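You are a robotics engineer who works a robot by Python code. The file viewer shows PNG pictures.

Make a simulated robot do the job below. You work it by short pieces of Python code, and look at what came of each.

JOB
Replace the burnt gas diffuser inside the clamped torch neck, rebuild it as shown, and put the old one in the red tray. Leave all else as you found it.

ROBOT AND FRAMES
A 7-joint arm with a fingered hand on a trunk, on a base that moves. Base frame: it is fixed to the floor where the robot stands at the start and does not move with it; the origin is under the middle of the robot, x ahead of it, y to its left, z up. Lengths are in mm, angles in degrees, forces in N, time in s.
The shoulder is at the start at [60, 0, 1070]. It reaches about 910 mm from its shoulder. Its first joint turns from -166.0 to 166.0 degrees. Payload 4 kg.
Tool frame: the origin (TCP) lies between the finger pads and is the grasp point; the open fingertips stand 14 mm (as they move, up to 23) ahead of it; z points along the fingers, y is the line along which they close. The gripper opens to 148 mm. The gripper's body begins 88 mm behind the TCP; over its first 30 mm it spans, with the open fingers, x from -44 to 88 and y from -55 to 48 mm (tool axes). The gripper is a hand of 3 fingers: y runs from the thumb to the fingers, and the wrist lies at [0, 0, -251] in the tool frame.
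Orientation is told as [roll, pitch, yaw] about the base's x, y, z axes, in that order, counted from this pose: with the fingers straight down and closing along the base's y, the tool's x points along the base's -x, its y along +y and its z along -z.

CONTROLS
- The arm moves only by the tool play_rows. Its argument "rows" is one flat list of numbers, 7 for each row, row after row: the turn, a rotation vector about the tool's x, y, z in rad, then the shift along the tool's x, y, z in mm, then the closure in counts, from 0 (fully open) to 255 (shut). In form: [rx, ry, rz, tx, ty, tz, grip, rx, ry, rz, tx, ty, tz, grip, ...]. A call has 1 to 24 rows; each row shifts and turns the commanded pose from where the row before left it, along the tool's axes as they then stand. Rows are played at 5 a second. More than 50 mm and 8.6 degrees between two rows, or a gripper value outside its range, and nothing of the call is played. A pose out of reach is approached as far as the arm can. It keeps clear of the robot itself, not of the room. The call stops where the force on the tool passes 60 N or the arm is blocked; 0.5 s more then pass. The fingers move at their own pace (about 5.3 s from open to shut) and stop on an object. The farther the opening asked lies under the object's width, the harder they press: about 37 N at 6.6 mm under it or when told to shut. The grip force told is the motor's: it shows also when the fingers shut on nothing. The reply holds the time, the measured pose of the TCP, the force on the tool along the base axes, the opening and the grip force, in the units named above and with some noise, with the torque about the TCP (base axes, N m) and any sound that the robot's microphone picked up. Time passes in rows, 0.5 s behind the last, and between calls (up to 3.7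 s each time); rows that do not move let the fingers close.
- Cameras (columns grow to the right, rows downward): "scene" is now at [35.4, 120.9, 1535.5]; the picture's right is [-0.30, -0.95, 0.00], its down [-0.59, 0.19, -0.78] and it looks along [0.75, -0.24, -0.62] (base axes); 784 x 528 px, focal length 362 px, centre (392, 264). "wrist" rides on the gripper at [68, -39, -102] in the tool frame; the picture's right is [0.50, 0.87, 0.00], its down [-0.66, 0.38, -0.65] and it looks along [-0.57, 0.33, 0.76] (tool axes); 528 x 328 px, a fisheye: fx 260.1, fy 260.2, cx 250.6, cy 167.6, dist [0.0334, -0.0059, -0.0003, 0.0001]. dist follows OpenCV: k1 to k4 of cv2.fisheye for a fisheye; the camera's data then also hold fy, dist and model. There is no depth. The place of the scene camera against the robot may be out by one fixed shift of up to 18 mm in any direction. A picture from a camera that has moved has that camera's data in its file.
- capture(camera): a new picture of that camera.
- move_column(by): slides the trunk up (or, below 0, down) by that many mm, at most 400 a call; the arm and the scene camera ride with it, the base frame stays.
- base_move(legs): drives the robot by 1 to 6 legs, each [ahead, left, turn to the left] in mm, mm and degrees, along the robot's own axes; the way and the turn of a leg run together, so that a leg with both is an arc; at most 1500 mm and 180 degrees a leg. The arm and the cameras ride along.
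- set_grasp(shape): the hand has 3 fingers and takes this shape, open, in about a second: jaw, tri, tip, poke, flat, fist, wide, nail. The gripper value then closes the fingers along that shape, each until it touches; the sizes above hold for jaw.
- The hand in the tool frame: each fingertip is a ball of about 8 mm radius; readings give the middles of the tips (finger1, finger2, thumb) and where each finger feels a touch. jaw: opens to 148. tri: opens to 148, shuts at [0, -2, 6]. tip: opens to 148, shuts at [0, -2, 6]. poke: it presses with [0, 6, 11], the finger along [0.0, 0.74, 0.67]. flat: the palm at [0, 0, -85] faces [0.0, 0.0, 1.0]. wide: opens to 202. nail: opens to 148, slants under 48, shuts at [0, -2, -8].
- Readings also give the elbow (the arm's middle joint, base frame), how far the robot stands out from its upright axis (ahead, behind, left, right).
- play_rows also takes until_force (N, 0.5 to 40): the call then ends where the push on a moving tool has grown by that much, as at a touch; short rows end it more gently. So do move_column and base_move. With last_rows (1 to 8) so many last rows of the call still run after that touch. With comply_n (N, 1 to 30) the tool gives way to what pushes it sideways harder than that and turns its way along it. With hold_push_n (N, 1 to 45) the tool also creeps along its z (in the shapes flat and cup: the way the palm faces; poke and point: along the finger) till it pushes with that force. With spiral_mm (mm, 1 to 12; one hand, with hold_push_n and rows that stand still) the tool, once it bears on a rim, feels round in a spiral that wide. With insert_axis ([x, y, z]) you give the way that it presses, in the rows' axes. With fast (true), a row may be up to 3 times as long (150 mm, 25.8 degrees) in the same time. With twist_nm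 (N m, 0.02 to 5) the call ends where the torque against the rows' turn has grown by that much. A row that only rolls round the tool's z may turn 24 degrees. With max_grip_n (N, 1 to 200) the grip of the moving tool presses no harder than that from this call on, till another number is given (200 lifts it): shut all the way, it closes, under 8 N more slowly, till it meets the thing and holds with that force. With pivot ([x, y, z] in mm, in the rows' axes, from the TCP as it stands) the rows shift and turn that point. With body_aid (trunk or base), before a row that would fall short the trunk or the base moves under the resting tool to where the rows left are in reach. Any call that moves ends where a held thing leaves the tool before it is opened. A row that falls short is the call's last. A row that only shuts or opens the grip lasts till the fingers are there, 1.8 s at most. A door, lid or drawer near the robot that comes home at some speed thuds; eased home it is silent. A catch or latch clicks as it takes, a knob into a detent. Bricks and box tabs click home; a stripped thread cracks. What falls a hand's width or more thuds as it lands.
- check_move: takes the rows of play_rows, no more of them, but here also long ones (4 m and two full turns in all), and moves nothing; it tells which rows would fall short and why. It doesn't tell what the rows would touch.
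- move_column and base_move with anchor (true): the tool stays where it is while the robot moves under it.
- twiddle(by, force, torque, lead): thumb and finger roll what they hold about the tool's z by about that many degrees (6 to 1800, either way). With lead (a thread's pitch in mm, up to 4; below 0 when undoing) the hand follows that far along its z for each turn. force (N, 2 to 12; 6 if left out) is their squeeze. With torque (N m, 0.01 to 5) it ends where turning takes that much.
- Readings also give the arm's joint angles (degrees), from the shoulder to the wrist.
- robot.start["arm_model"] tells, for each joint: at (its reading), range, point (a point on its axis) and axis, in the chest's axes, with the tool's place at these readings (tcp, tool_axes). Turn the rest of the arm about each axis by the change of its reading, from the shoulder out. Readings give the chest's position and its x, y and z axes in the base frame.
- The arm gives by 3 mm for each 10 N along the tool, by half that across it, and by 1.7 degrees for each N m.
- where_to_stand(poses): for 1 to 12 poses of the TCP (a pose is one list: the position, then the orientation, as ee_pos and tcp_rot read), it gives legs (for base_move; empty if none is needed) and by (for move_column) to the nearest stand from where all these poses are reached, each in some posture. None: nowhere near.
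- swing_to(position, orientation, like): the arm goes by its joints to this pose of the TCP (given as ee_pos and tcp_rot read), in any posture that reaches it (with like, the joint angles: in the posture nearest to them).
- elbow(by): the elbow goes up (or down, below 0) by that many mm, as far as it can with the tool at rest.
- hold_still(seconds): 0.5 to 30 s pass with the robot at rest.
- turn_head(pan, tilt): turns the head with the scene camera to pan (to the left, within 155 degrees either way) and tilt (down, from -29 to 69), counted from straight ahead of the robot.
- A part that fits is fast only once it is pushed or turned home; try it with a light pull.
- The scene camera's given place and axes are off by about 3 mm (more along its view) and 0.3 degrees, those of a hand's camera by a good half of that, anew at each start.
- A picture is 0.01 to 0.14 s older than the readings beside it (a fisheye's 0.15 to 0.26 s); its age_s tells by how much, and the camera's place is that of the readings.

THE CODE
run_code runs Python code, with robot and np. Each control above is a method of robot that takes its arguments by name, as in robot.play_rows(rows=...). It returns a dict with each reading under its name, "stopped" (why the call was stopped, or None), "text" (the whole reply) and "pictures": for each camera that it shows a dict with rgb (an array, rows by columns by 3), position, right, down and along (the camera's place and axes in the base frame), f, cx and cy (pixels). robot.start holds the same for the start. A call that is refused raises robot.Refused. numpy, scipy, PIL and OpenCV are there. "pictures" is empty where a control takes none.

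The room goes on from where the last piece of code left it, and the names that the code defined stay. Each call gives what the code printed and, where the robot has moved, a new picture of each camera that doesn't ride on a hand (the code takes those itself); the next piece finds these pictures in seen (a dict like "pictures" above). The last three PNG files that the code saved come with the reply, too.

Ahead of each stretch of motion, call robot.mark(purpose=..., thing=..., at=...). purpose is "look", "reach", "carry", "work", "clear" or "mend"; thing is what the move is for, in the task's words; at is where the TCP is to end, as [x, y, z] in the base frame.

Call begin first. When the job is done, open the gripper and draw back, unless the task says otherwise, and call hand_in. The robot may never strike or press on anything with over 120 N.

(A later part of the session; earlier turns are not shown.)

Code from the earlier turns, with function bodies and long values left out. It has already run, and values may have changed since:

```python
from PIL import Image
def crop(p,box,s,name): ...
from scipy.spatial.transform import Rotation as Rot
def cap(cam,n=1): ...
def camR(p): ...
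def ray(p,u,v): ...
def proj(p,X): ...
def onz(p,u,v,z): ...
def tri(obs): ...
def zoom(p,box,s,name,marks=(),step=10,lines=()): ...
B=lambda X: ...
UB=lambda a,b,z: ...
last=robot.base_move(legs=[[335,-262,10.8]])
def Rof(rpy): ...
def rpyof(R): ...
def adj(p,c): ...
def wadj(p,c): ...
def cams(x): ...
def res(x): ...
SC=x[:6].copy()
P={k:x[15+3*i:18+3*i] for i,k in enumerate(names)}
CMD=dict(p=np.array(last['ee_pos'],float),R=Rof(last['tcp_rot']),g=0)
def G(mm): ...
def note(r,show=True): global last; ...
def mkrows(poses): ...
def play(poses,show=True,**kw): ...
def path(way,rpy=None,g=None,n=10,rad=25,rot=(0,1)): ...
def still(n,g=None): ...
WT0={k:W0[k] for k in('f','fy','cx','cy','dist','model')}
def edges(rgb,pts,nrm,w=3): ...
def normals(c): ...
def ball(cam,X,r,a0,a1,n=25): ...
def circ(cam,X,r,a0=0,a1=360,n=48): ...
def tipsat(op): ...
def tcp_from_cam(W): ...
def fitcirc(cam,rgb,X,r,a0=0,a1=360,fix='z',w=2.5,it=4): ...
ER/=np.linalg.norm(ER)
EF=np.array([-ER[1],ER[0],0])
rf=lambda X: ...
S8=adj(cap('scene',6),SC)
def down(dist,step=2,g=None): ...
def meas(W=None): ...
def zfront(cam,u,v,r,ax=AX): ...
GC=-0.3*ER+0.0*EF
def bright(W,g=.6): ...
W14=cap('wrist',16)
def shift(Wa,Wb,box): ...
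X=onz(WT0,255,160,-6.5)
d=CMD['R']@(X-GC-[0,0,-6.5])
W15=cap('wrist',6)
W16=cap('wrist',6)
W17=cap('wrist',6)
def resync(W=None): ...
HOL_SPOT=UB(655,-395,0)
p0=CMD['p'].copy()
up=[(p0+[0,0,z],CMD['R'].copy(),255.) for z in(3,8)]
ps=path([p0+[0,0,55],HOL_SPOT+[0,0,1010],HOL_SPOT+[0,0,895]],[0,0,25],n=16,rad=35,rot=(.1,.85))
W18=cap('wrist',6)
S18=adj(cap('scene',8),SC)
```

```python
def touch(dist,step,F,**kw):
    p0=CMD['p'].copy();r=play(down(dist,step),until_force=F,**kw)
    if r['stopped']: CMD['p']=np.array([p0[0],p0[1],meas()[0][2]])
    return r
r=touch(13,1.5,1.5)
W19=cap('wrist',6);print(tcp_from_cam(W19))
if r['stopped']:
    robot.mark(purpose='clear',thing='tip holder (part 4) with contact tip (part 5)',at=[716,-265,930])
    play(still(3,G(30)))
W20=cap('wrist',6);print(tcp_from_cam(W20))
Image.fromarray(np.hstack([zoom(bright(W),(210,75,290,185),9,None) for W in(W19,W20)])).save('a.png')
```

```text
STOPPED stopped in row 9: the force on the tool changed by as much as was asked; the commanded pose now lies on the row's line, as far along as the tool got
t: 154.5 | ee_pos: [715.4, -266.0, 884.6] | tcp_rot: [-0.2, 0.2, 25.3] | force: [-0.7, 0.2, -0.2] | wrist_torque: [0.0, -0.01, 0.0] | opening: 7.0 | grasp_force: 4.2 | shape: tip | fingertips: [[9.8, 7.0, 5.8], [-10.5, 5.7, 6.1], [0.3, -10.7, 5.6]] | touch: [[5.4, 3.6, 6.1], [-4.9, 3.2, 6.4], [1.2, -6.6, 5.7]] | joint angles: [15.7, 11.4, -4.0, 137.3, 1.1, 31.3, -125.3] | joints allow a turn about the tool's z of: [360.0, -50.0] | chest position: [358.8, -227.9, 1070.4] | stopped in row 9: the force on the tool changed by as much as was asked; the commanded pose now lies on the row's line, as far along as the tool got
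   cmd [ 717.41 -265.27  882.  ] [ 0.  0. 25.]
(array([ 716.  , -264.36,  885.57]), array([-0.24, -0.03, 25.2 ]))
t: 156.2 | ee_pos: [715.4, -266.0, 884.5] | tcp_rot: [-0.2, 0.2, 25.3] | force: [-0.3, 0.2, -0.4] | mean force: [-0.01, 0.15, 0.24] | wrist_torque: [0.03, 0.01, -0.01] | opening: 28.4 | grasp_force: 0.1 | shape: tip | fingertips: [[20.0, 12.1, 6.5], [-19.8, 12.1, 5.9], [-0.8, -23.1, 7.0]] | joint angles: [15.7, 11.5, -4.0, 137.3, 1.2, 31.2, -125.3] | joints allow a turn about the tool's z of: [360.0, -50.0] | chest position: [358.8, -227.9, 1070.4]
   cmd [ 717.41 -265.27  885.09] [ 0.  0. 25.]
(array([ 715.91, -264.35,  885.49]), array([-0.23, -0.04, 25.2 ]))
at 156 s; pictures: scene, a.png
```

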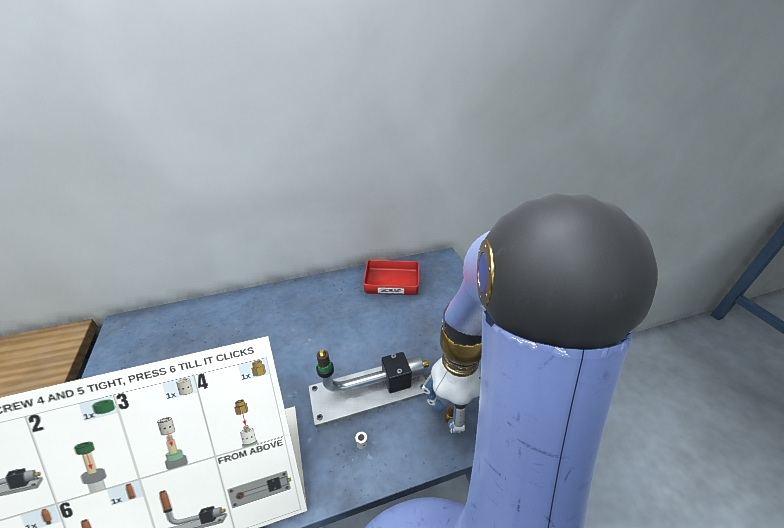

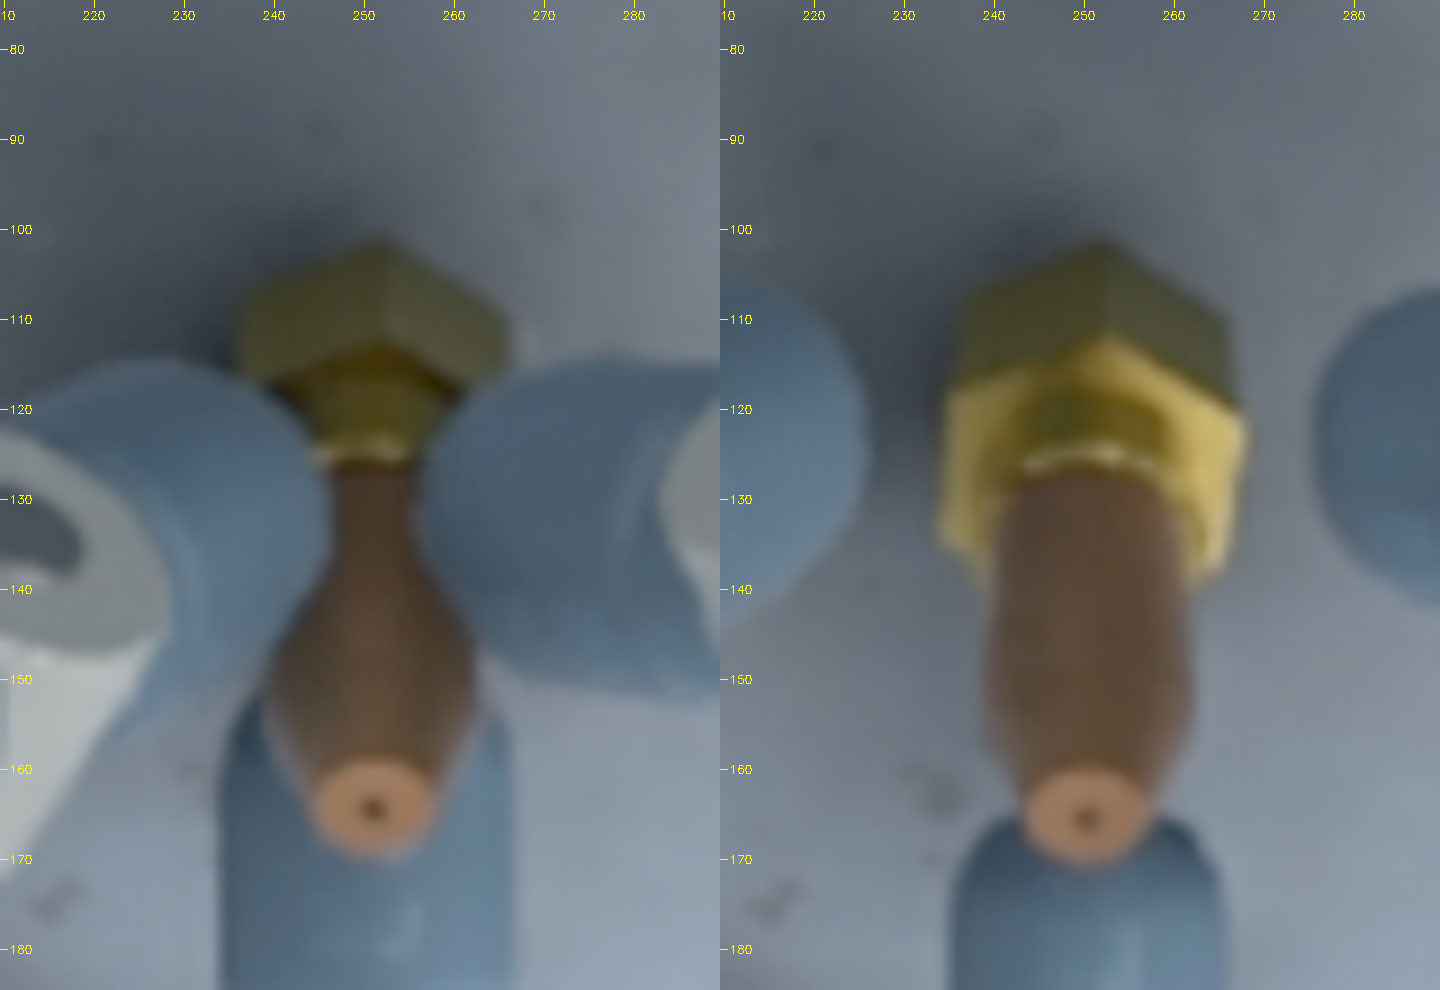

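```python
HOL_CMD=CMD['p'].copy();HOL_AT=np.array([715.65,-265.2,885.0])
robot.mark(purpose='reach',thing='burnt gas diffuser',at=[784,-34,1001])
ps=path([HOL_CMD+[0,0,110],[775,-80,1070],[784,-33.9,1065],[784,-33.9,1030]],[0,0,66],g=G(34),n=16,rad=55,rot=(.12,.85))
play(ps)
W21=cap('wrist',6);print(tcp_from_cam(W21))
h=meas(W21)[0][2]
zoom(bright(W21),(190,60,310,200),8,'a.png',lines=[circ(WT0,GC+[0,0,h-1004],10.2)])
```

```text
t: 159.7 | ee_pos: [782.2, -33.6, 1028.8] | tcp_rot: [0.0, 0.1, 66.0] | force: [0.1, 0.0, 0.2] | wrist_torque: [0.01, 0.01, -0.01] | opening: 35.2 | grasp_force: 0.1 | shape: tip | fingertips: [[22.3, 12.5, 6.2], [-22.6, 12.9, 5.5], [0.2, -25.8, 5.9]] | joint angles: [-4.1, 11.8, 13.8, 105.2, -3.3, 63.6, -126.3] | joints allow a turn about the tool's z of: [310.0, -50.0] | chest position: [358.9, -227.8, 1070.4]
   cmd [ 784.   -33.9 1030. ] [ 0.  0. 66.]
(array([ 782.62,  -33.01, 1029.96]), array([-0.09,  0.15, 65.97]))
at 160 s; pictures: scene, a.png
```

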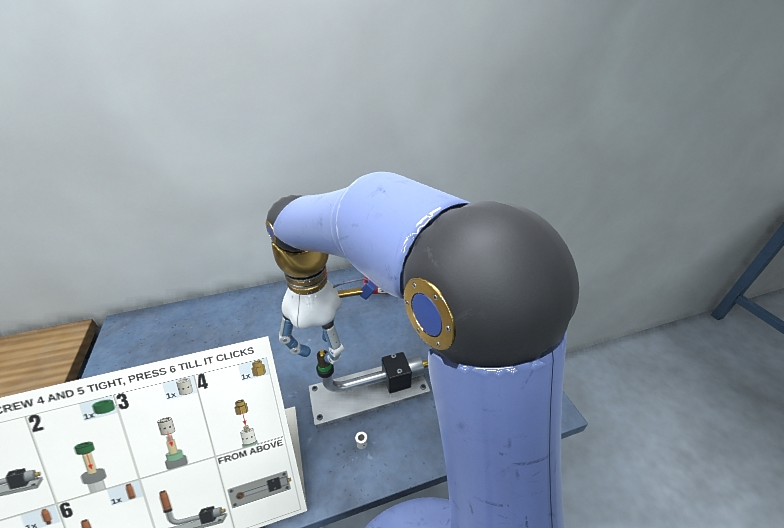

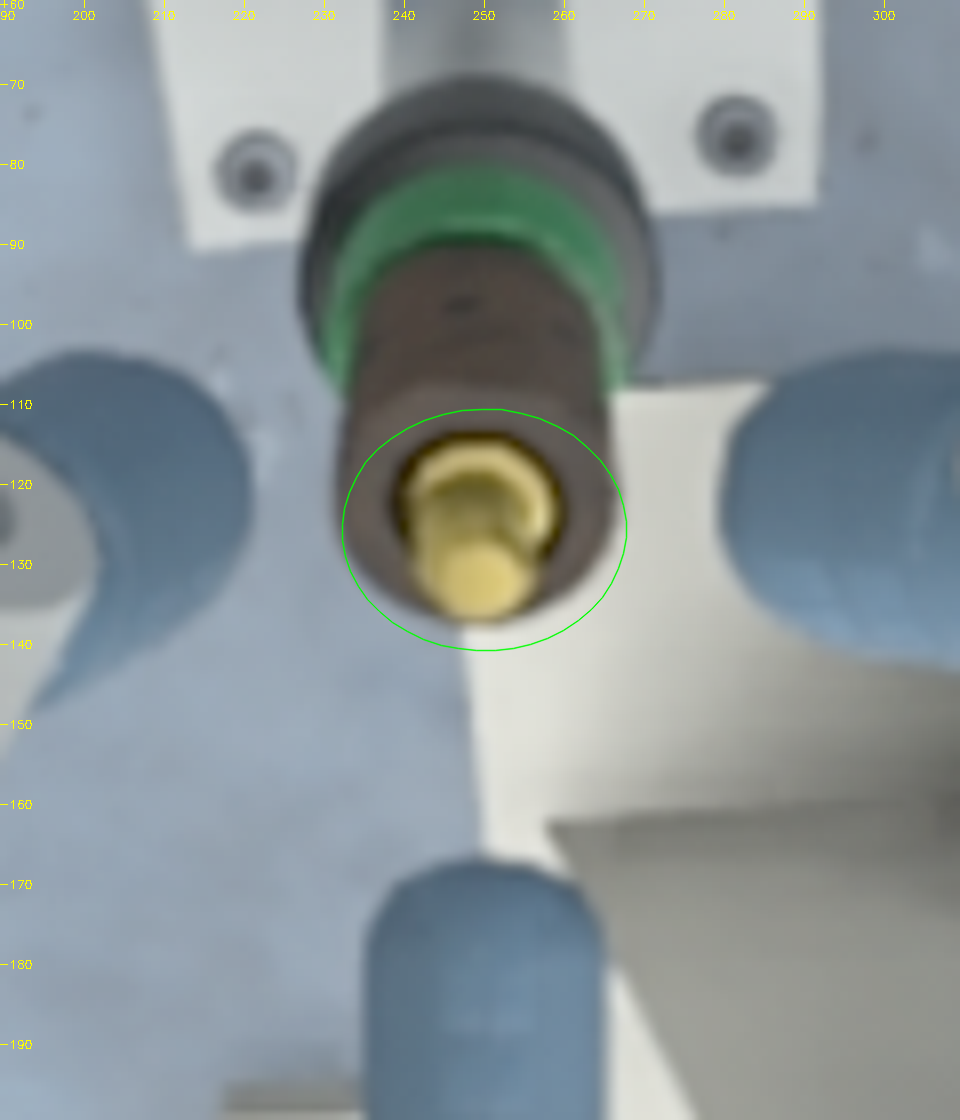

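```python
d=CMD['R']@(-0.7*ER-1.4*EF)+[0,0,-29.5]
play(path([CMD['p']+d],g=G(29),n=4))
W22=cap('wrist',6);print(tcp_from_cam(W22));h=meas(W22)[0][2]
X,r,e=fitcirc(WT0,bright(W22),GC+[0,0,h-1003],10.2,w=3);print(rf(X),r,e)
zoom(bright(W22),(190,60,310,200),8,'a.png',lines=[circ(WT0,GC+[0,0,h-1003],10.2)])
```

```text
t: 160.8 | ee_pos: [784.1, -34.8, 1000.8] | tcp_rot: [0.0, 0.1, 65.9] | force: [-0.2, 0.1, 0.4] | wrist_torque: [0.01, -0.01, 0.01] | opening: 28.1 | grasp_force: 0.0 | shape: tip | fingertips: [[17.5, 11.1, 5.5], [-18.2, 10.8, 6.0], [-0.5, -22.1, 6.2]] | joint angles: [-4.2, 13.8, 13.7, 108.1, -3.9, 58.7, -125.8] | joints allow a turn about the tool's z of: [310.0, -50.0] | chest position: [358.9, -227.8, 1070.4]
   cmd [ 784.84  -35.22 1000.5 ] [ 0.  0. 66.]
(array([ 783.95,  -34.35, 1000.34]), array([ 0.07,  0.18, 66.04]))
[ 0.46 -0.72 -2.43] 10.405956448257745 0.2766276913679437
at 161 s; pictures: scene, a.png
```

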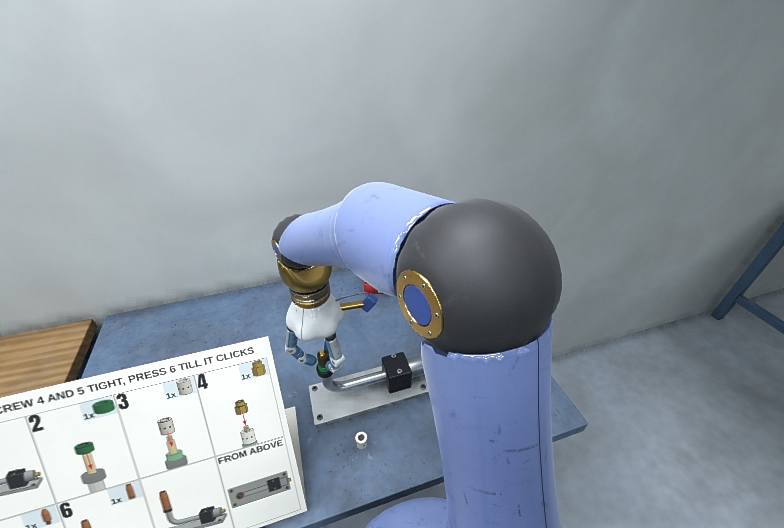

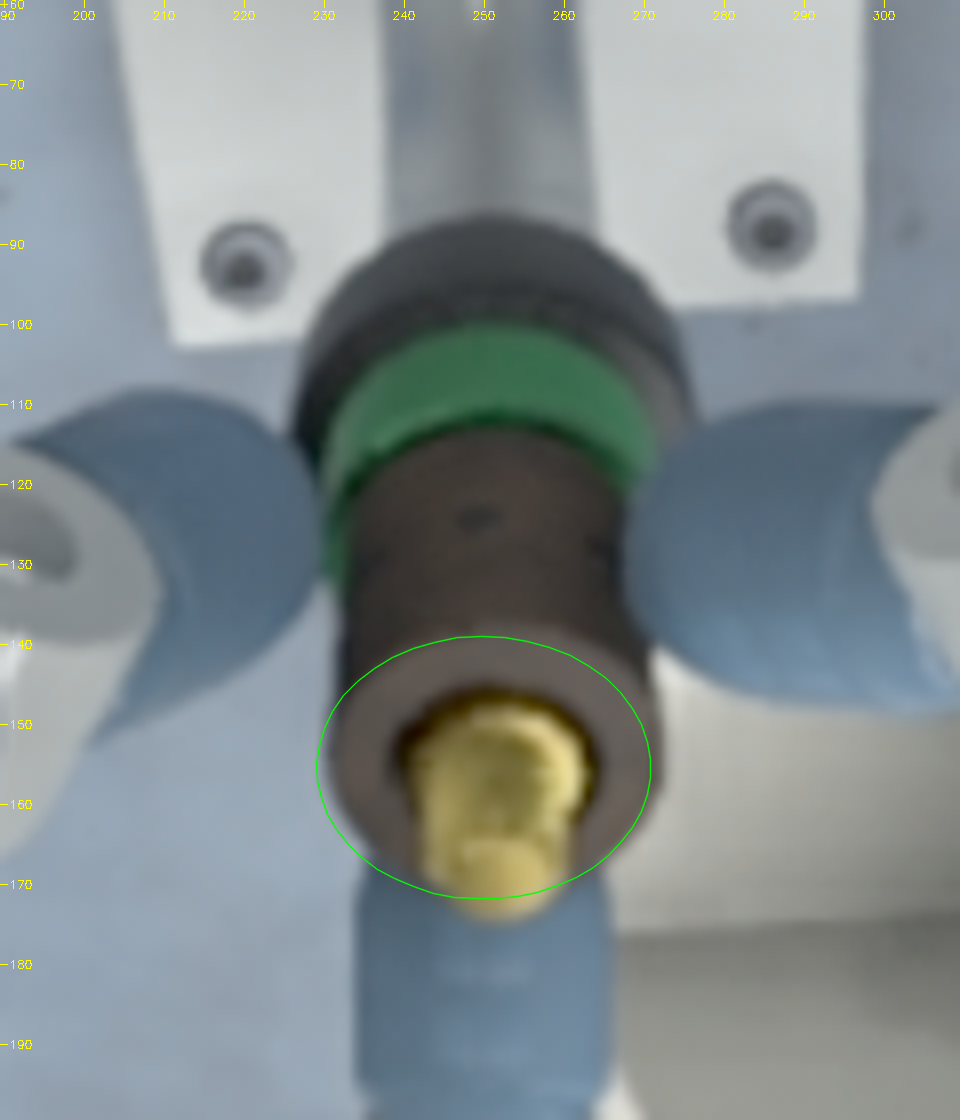

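```python
play(still(3,255.),max_grip_n=7)
W23=cap('wrist',6);print(tcp_from_cam(W23))
if last['grasp_force']>4:
    robot.mark(purpose='work',thing='burnt gas diffuser',at=[784,-34,1041])
    play(path([CMD['p']+[0,0,40]],n=7))
W24=cap('wrist',6);print(tcp_from_cam(W24))
Image.fromarray(np.hstack([zoom(bright(W),(210,60,290,185),9,None) for W in(W23,W24)])).save('a.png')
S24=adj(cap('scene',8),SC);zoom(S24,(295,320,355,390),14,'b.png',step=5)
```

```text
t: 162.5 | ee_pos: [784.0, -34.7, 1001.0] | tcp_rot: [0.0, 0.1, 66.0] | force: [0.3, 0.3, 0.0] | mean force: [-0.12, 0.28, 0.26] | wrist_torque: [0.01, -0.02, 0.0] | opening: 17.0 | grasp_force: 5.6 | shape: tip | fingertips: [[13.3, 7.7, 6.3], [-14.3, 7.2, 6.8], [0.3, -16.6, 5.7]] | touch: [[9.6, 3.5, 6.2], [-9.2, 6.0, 5.8], [-1.4, -10.3, 6.3]] | joint angles: [-4.2, 13.7, 13.7, 108.1, -3.9, 58.6, -125.8] | joints allow a turn about the tool's z of: [310.0, -50.0] | chest position: [358.8, -227.8, 1070.4]
   cmd [ 784.84  -35.22 1000.5 ] [ 0.  0. 66.]
(array([ 783.81,  -34.13, 1000.55]), array([ 0.03,  0.14, 66.05]))
t: 164.3 | ee_pos: [783.9, -33.2, 1041.8] | tcp_rot: [0.0, 0.1, 66.0] | force: [0.5, -0.3, 0.2] | wrist_torque: [-0.01, -0.01, 0.0] | opening: 18.0 | grasp_force: 6.0 | shape: tip | fingertips: [[13.3, 7.7, 6.3], [-14.3, 7.2, 6.8], [-0.7, -16.2, 5.5]] | touch: [[9.4, 4.1, 6.0], [-8.7, 4.5, 5.3], [-1.4, -10.0, 4.9]] | joint angles: [-3.8, 11.2, 14.0, 103.8, -3.1, 65.4, -126.5] | joints allow a turn about the tool's z of: [310.0, -50.0] | chest position: [358.8, -227.8, 1070.4]
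   cmd [ 784.84  -35.22 1040.5 ] [ 0.  0. 66.]
(array([ 784.79,  -33.34, 1040.83]), array([-0.02,  0.13, 65.99]))
at 164 s; pictures: scene, a.png, b.png
```

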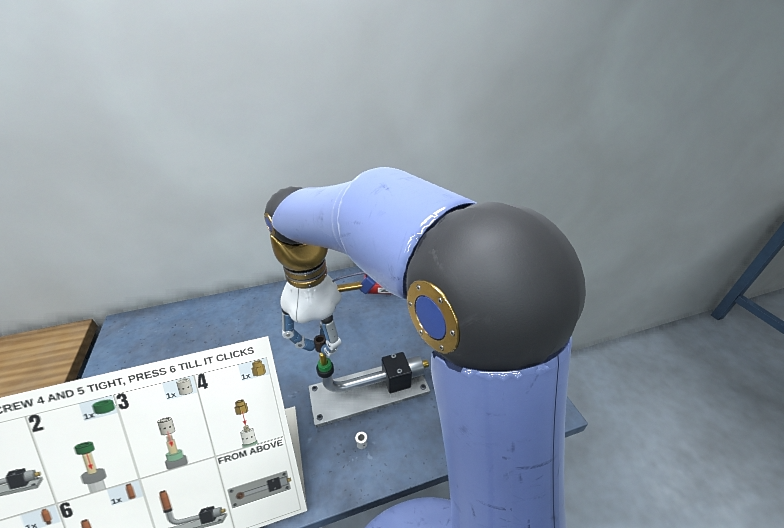

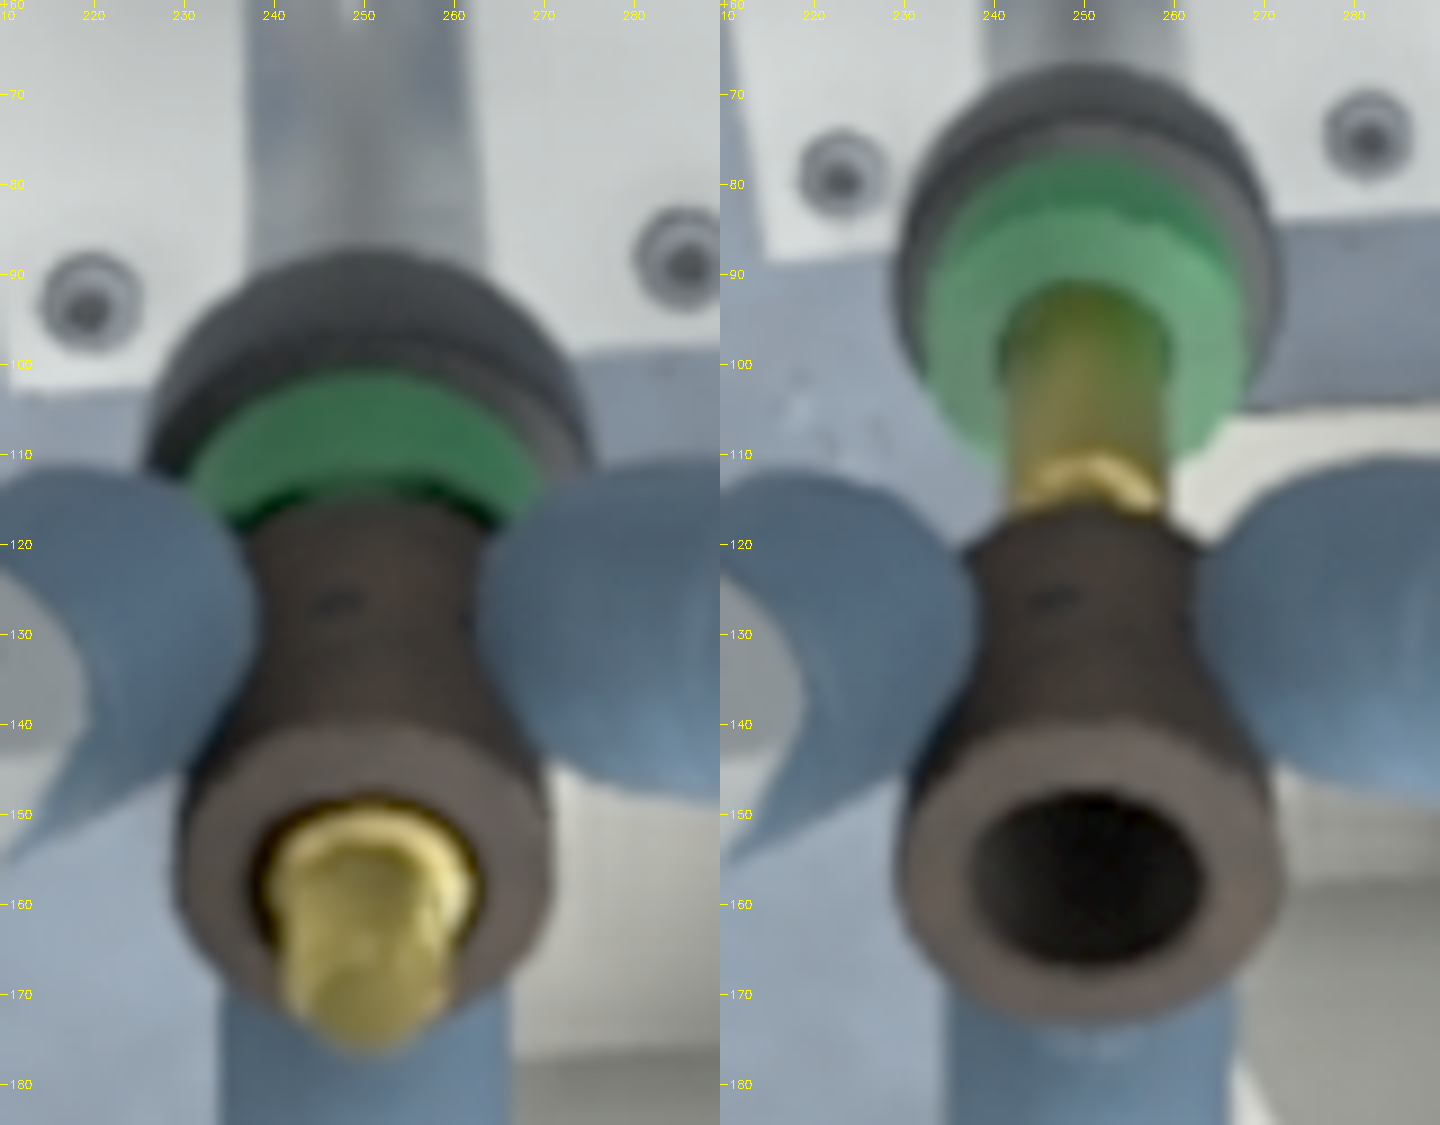

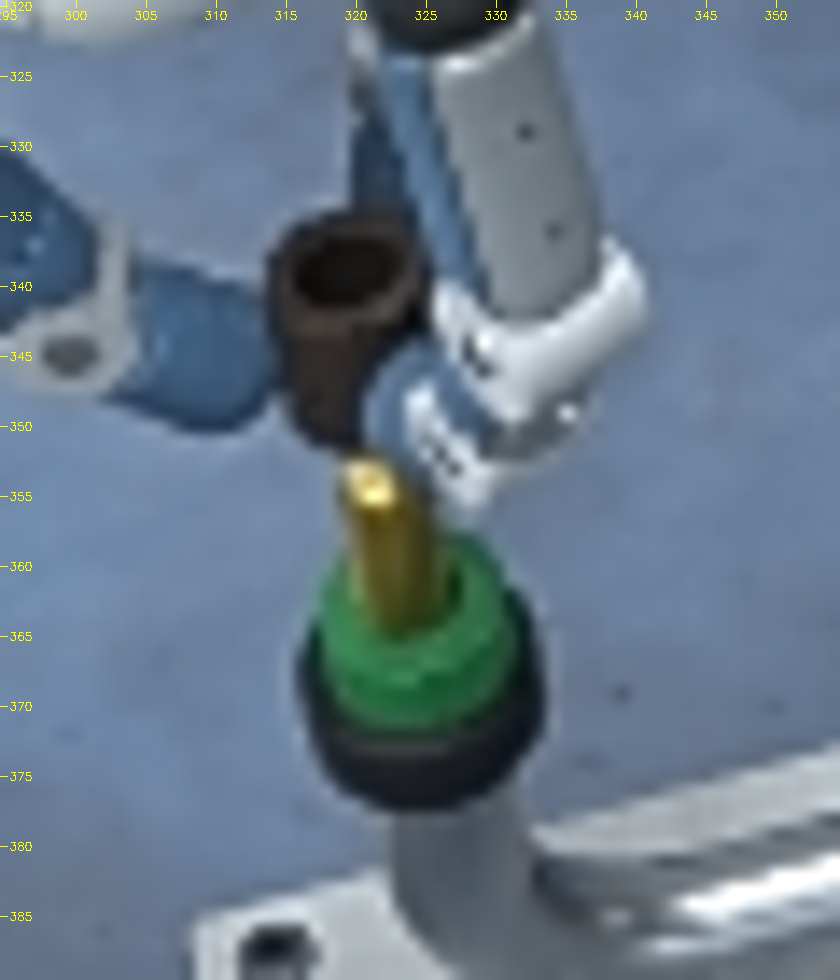

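```python
T8=np.array([783.4,-33.5,1120.8]);R8=Rof([.37,.4,68.1]);nrm=R8@ER
for uv in((276,299.5),(288.5,312.5)):
    d=ray(S8,*uv);X=S8['position']+d*((T8-S8['position'])@nrm)/(d@nrm);print(rf(R8.T@(X-T8)))
RT=Rot.from_euler('y',-21,degrees=True).as_matrix()@Rof([0,0,-40]);print(rpyof(RT),RT[:,2])
TR=np.array([1143,-204.5,874.])
nw=(P['trayNL']+P['trayNR'])/2;dx=(P['trayFL']+P['trayFR'])/2-nw;dx[2]=0;print(np.linalg.norm(dx));dx/=np.linalg.norm(dx);dy=np.array([-dx[1],dx[0],0])
for a in np.radians([30,150,270]):
    for r_,z_ in((17,6),(36,-6),(60,-30)):
        X=TR+RT@[r_*np.cos(a),r_*np.sin(a),z_];print(round(np.degrees(a)),np.array([(X-nw)@dx,(X-nw)@dy,X[2]]))
ps=path([CMD['p']+[0,0,14],[1105,-195,1010],TR+[0,0,75],TR+[0,0,9]],RT,n=20,rad=45,rot=(.08,.82))
print(robot.check_move(rows=mkrows(ps+[(TR-[0,0,6],RT,255.)]))['text'])
print(np.degrees(np.linalg.norm(np.reshape(mkrows(ps),(-1,7))[:,:3],axis=1)).max())
```

```text
[ -0.    50.64 -31.29]
[-0.   37.8  -0.18]
[ 13.86 -15.93 -41.95] [ 0.36  0.   -0.93]
104.02421413469979
30 [ 51.27  15.3  866.31]
30 [ 37.85  30.99 875.19]
30 [ 17.78  50.23 894.65]
150 [ 75.41   0.49 874.4 ]
150 [ 88.95  -0.38 892.31]
150 [102.95  -2.04 923.18]
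270 [ 51.82 -14.08 864.48]
270 [ 39.   -31.23 871.31]
270 [ 19.7  -53.47 888.19]
every row is in reach
fingertips at the last pose, as now bent (base frame): [[1138.0, -190.0, 861.0], [1159.0, -208.0, 868.0], [1134.0, -217.0, 860.0]]
10.224512945654864
at 164 s; pictures: scene
```

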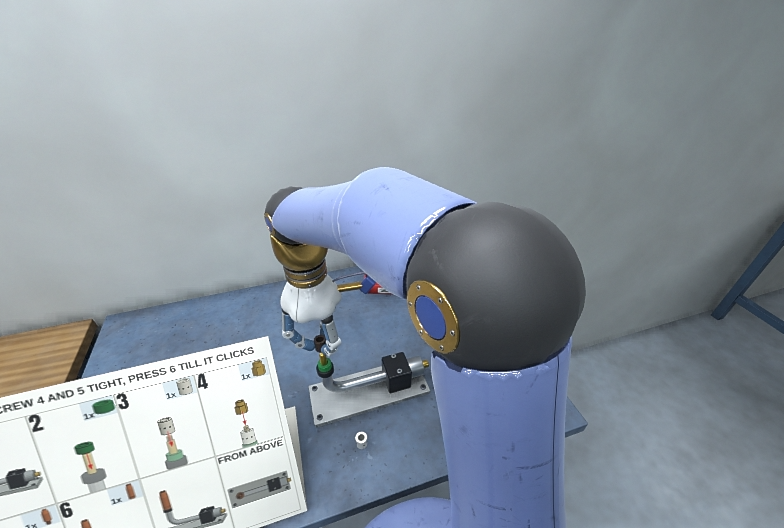

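```python
RT=Rot.from_euler('y',-19,degrees=True).as_matrix()@Rof([0,0,74]);TR=np.array([1141,-204.2,874.])
for a in np.radians([30,150,270]):
    for r_,z_ in((40,0),(53,-31)):
        X=TR+RT@[r_*np.cos(a),r_*np.sin(a),z_];print(round(np.degrees(a)),np.array([(X-nw)@dx,(X-nw)@dy,X[2]]))
ps=path([CMD['p']+[0,0,14],[1105,-195,1000],TR+[0,0,75],TR+[0,0,13]],RT,n=17,rad=45,rot=(.08,.8))
c=robot.check_move(rows=mkrows(ps+[(TR-[0,0,6],RT,255.)]))['text'];print(c)
if c.startswith('every row'):
    robot.mark(purpose='carry',thing='burnt gas diffuser',at=[1141,-204,874])
    play(ps)
    W25=cap('wrist',6);print(tcp_from_cam(W25));zoom(W25,(0,0,528,328),3,'a.png',step=20)
    S25=adj(cap('scene',4),SC);zoom(S25,(340,220,450,320),8,'b.png')
```

```text
30 [ 33.62 -32.13 864.63]
30 [ 16.63 -44.43 890.9 ]
150 [ 39.35  36.64 870.85]
150 [ 24.22  46.68 899.14]
270 [ 93.11  -4.16 886.52]
270 [ 95.45  -7.37 919.9 ]
every row is in reach
fingertips at the last pose, as now bent (base frame): [[1131.0, -215.0, 859.0], [1138.0, -188.0, 861.0], [1156.0, -209.0, 869.0]]
t: 168.1 | ee_pos: [1141.9, -203.1, 887.3] | tcp_rot: [-18.0, -5.3, 74.5] | force: [-0.4, 0.2, -0.2] | wrist_torque: [0.01, -0.01, 0.02] | opening: 18.0 | grasp_force: 5.4 | shape: tip | fingertips: [[14.0, 7.9, 5.4], [-14.3, 7.2, 6.8], [-0.7, -16.2, 5.5]] | touch: [[9.1, 3.4, 4.8], [-8.5, 6.1, 6.5], [-1.2, -10.1, 5.3]] | joint angles: [12.9, 65.2, 9.9, 41.4, -11.0, 55.1, -158.4] | joints allow a turn about the tool's z of: [350.0, -20.0] | chest position: [359.0, -227.9, 1070.4]
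   cmd [1141.  -204.2  887. ] [-18.31  -5.15  74.83]
(array([1141.2 , -203.58,  887.88]), array([-18.21,  -5.35,  74.56]))
at 168 s; pictures: scene, a.png, b.png
```

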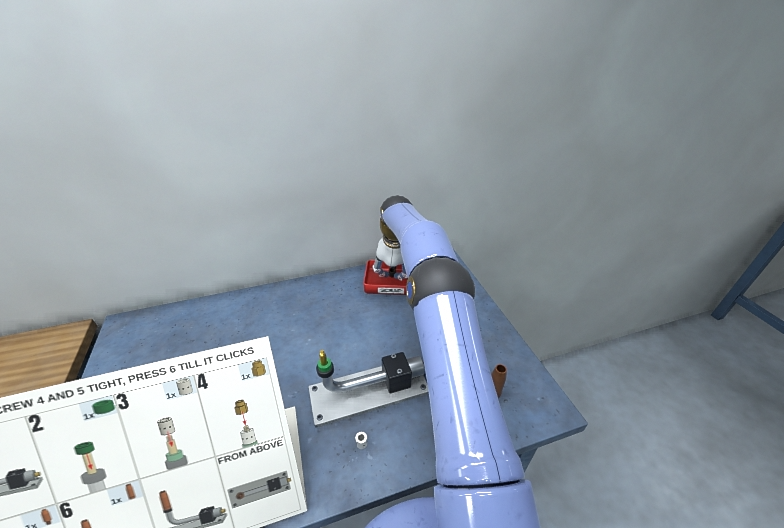

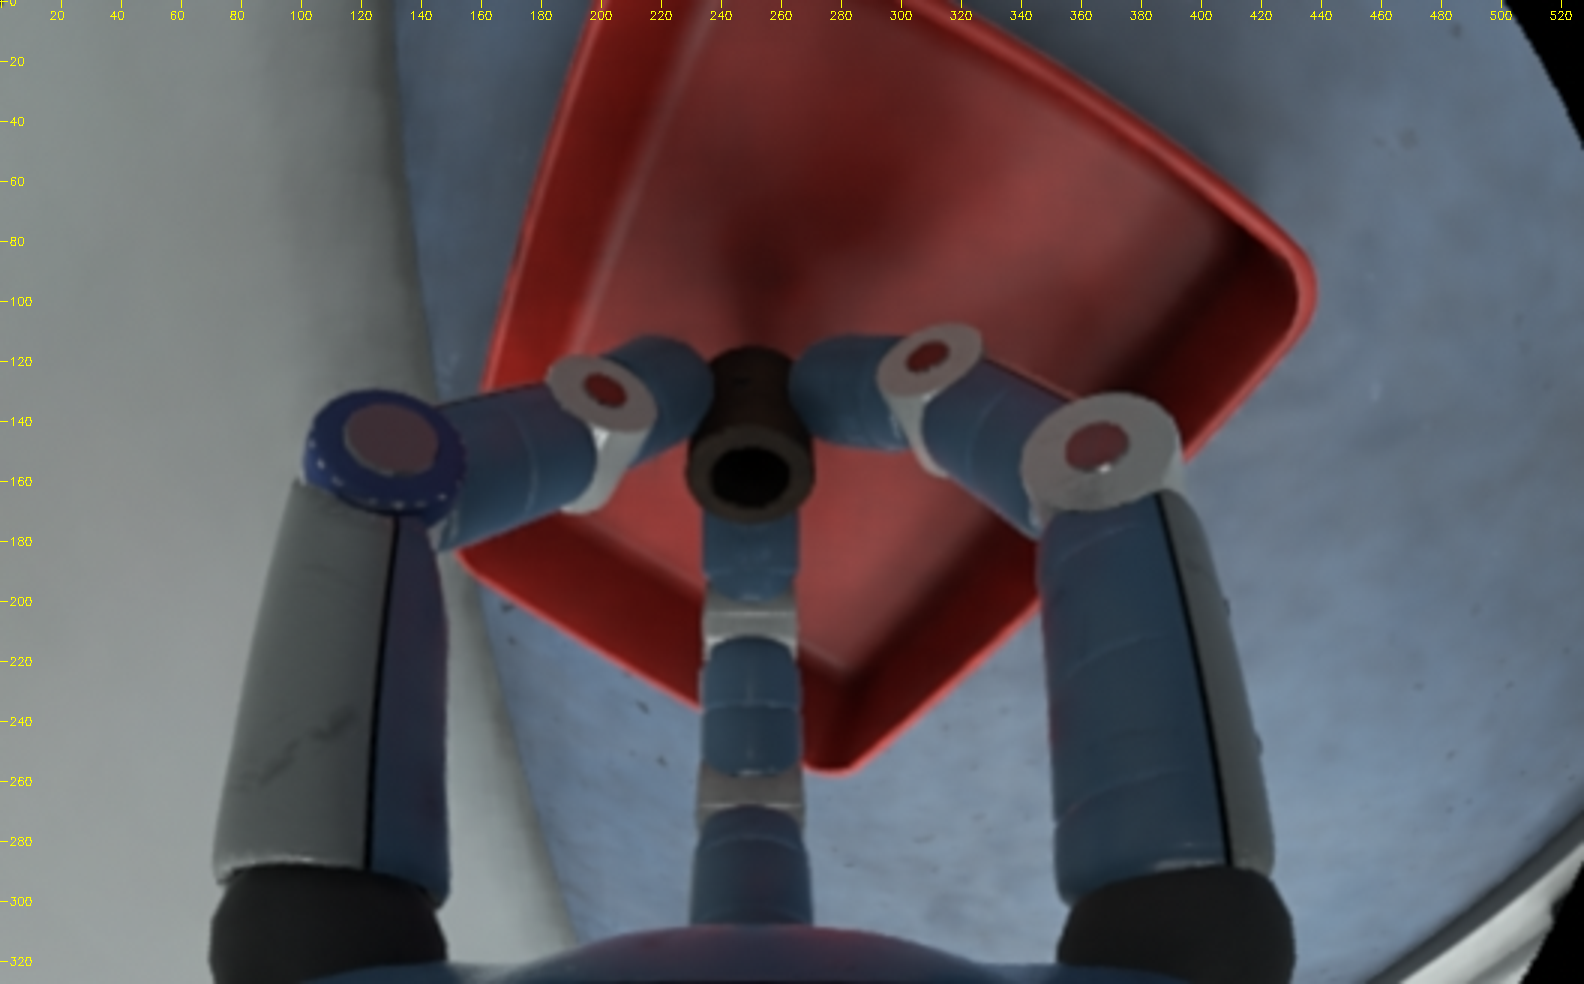

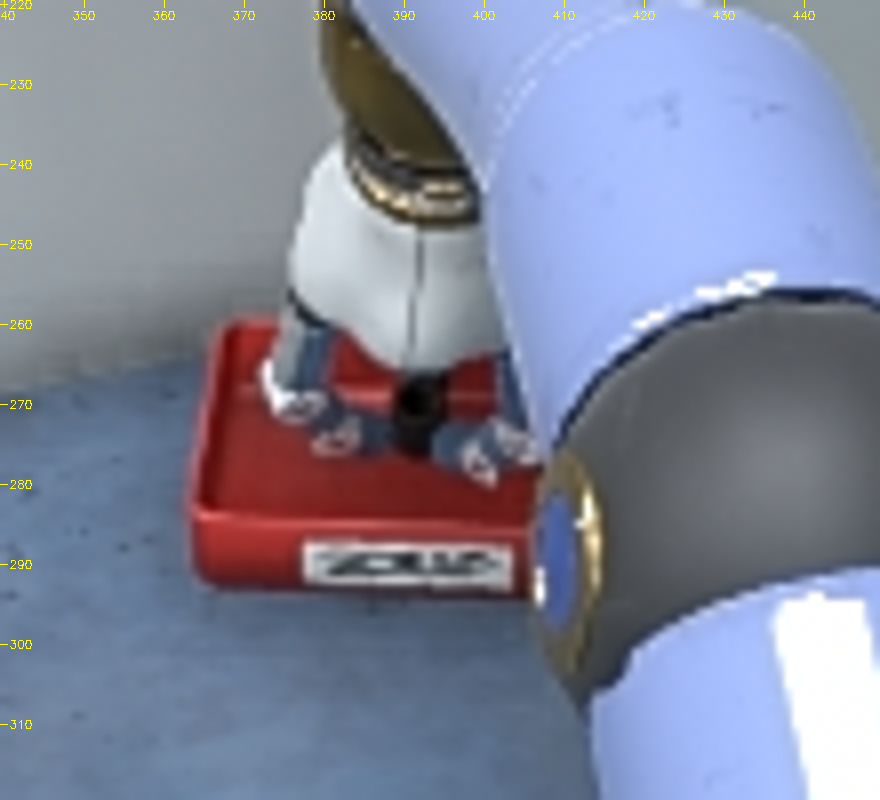

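```python
r=touch(18,2,1.5)
robot.mark(purpose='clear',thing='burnt gas diffuser',at=[1130,-204,940])
play(still(3,G(35)))
W26=cap('wrist',4);zoom(W26,(100,30,400,280),4,'a.png',step=20)
```

```text
STOPPED stopped in row 9: the force on the tool changed by as much as was asked; the commanded pose now lies on the row's line, as far along as the tool got
t: 170.4 | ee_pos: [1138.9, -204.4, 874.1] | tcp_rot: [-18.1, -5.3, 74.5] | force: [0.6, 0.3, 0.6] | wrist_torque: [-0.01, 0.02, 0.02] | opening: 18.0 | grasp_force: 5.7 | shape: tip | fingertips: [[14.0, 7.9, 5.4], [-14.3, 7.2, 6.8], [-0.7, -16.2, 5.5]] | touch: [[8.5, 4.5, 6.3], [-8.9, 4.6, 6.0], [-0.2, -10.6, 4.7]] | joint angles: [12.9, 65.9, 9.9, 42.3, -11.2, 53.5, -158.2] | joints allow a turn about the tool's z of: [350.0, -20.0] | chest position: [358.9, -227.9, 1070.4] | stopped in row 9: the force on the tool changed by as much as was asked; the commanded pose now lies on the row's line, as far along as the tool got
   cmd [1141.  -204.2  869. ] [-18.31  -5.15  74.83]
t: 172.1 | ee_pos: [1138.9, -204.2, 874.6] | tcp_rot: [-18.1, -5.3, 74.5] | force: [0.1, -0.2, 2.5] | mean force: [0.08, 0.18, 0.94] | wrist_torque: [-0.01, 0.02, -0.01] | opening: 34.8 | grasp_force: 0.0 | shape: tip | fingertips: [[20.4, 12.1, 4.8], [-21.8, 12.9, 5.3], [0.0, -24.3, 6.4]] | touch: [[17.5, 16.0, 14.0], -, -] | joint angles: [12.9, 65.9, 9.9, 42.3, -11.2, 53.5, -158.2] | joints allow a turn about the tool's z of: [350.0, -20.0] | chest position: [358.8, -227.9, 1070.4]
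   cmd [1141.   -204.2   874.35] [-18.31  -5.15  74.83]
at 172 s; pictures: scene, a.png
```

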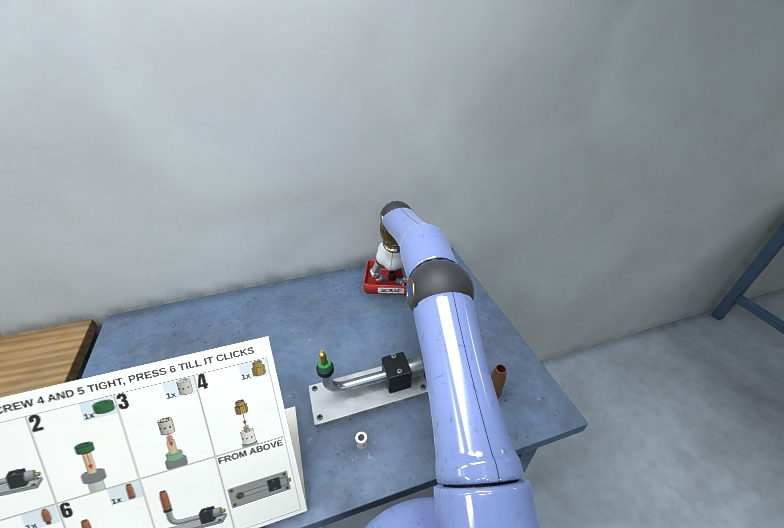

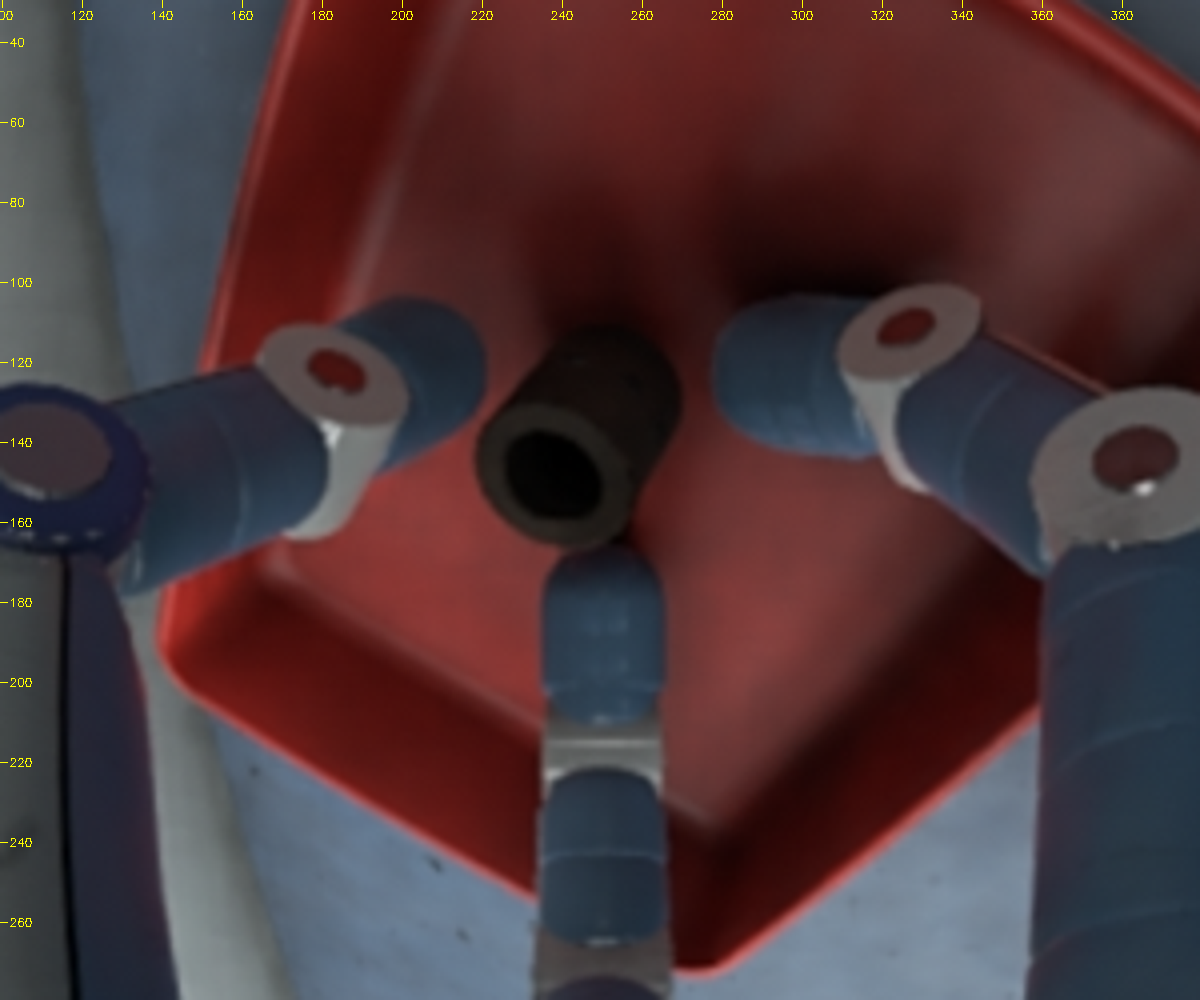

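```python
robot.mark(purpose='reach',thing='new gas diffuser',at=[692,-91,869])
ps=path([CMD['p']+[2,0,95],[790,-165,1005],[692.6,-91.2,975],[692.6,-91.2,897]],[0,0,66],g=G(34),n=20,rad=60,rot=(.12,.75))
c=robot.check_move(rows=mkrows(ps))['text'];print(c)
if c.startswith('every row'):
    play(ps)
    W27=cap('wrist',6);print(tcp_from_cam(W27));h=meas(W27)[0][2]
    zoom(W27,(190,60,310,200),8,'a.png',lines=[circ(WT0,GC+[0,0,h-871],10.3)])
```

```text
every row is in reach
fingertips at the last pose, as now bent (base frame): [[672.0, -105.0, 891.0], [689.0, -65.0, 890.0], [714.0, -101.0, 890.0]]
t: 176.4 | ee_pos: [691.3, -89.4, 896.6] | tcp_rot: [0.3, -0.1, 65.9] | force: [0.6, 0.6, 0.6] | wrist_torque: [0.02, -0.02, -0.03] | opening: 34.7 | grasp_force: 0.1 | shape: tip | fingertips: [[21.7, 12.5, 5.8], [-21.8, 12.9, 5.3], [0.0, -24.3, 6.4]] | joint angles: [5.5, 10.2, 21.1, 136.9, -6.3, 33.8, -124.7] | joints allow a turn about the tool's z of: [360.0, -50.0] | chest position: [358.9, -227.8, 1070.4]
   cmd [692.6 -91.2 897. ] [ 0.  0. 66.]
(array([690.76, -89.82, 896.11]), array([ 0.23, -0.12, 65.85]))
at 176 s; pictures: scene, a.png
```

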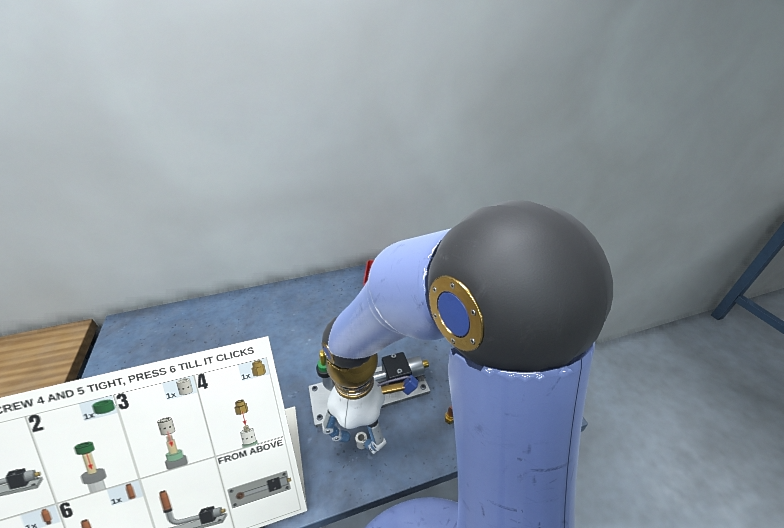

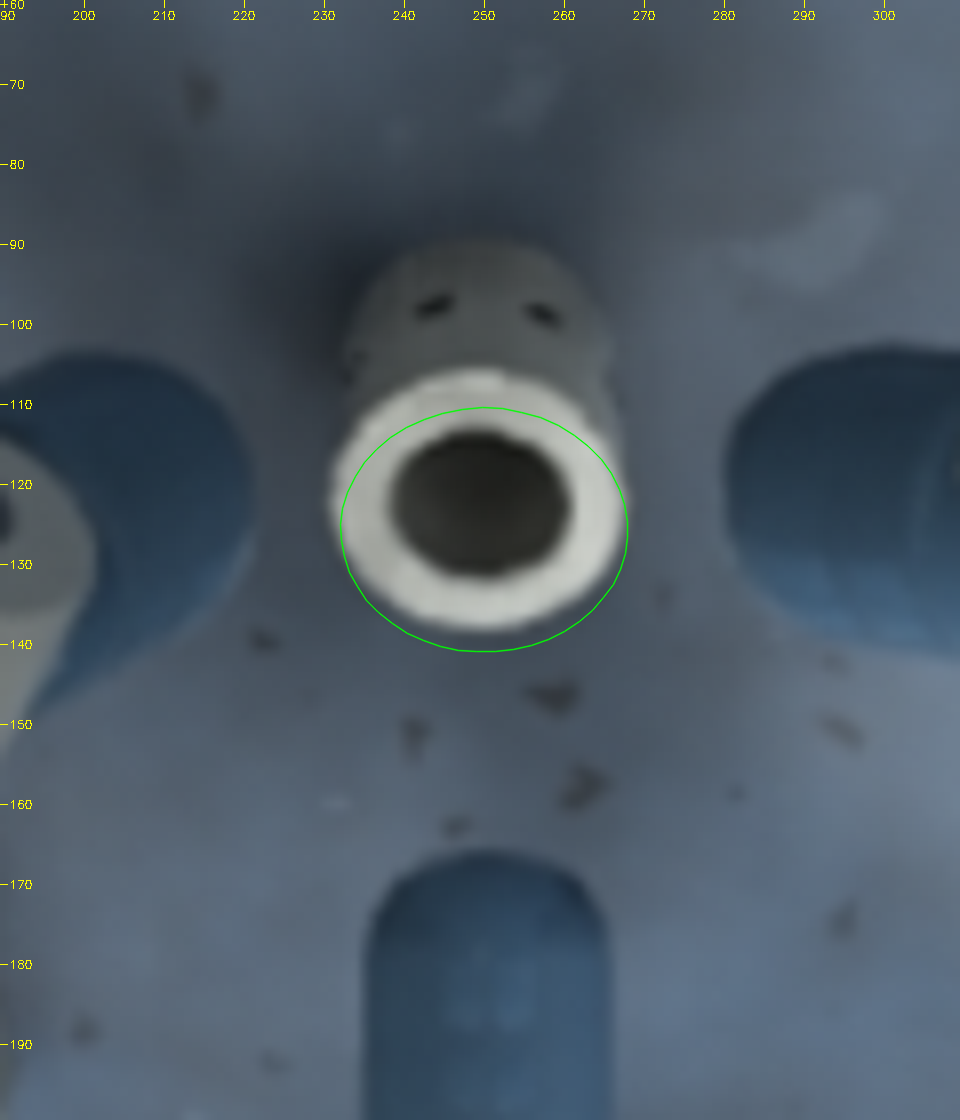

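```python
d=CMD['R']@(-0.2*ER-2.0*EF)+[0,0,-28.6]
play(path([CMD['p']+d],g=G(28),n=4))
W28=cap('wrist',6);print(tcp_from_cam(W28));h=meas(W28)[0][2]
X,r,e=fitcirc(WT0,W28['rgb'],GC+[0,0,h-871],6.4,w=3);print(rf(X),r,e)
Xo,ro,e=fitcirc(WT0,W24['rgb'],GC+[0,0,-3],6.4,w=3);print(rf(Xo),ro,e)
zoom(W28,(190,80,310,200),8,'a.png',lines=[circ(WT0,Xo,ro)])
```

```text
t: 177.7 | ee_pos: [692.4, -92.1, 867.0] | tcp_rot: [0.2, -0.1, 65.9] | force: [0.2, 0.1, 0.4] | wrist_torque: [0.02, 0.01, 0.0] | opening: 28.4 | grasp_force: 0.0 | shape: tip | fingertips: [[15.0, 9.1, 3.7], [-13.0, 7.7, 3.4], [0.7, -19.3, 4.5]] | touch: [[7.9, 5.7, 3.8], [-8.3, 4.0, 4.0], -] | joint angles: [4.1, 15.0, 19.4, 138.1, -10.2, 28.1, -121.5] | joints allow a turn about the tool's z of: [360.0, -100.0] | chest position: [358.8, -227.9, 1070.4]
   cmd [693.01 -93.17 868.4 ] [ 0.  0. 66.]
(array([690.67, -91.13, 868.2 ]), array([ 0.24, -0.11, 65.81]))
[ 0.18 -0.1  -3.4 ] 6.395823209410343 0.22515143486206707
[-0.14  0.4  -3.  ] 6.486766360189133 0.1081374469319824
at 178 s; pictures: scene, a.png
```

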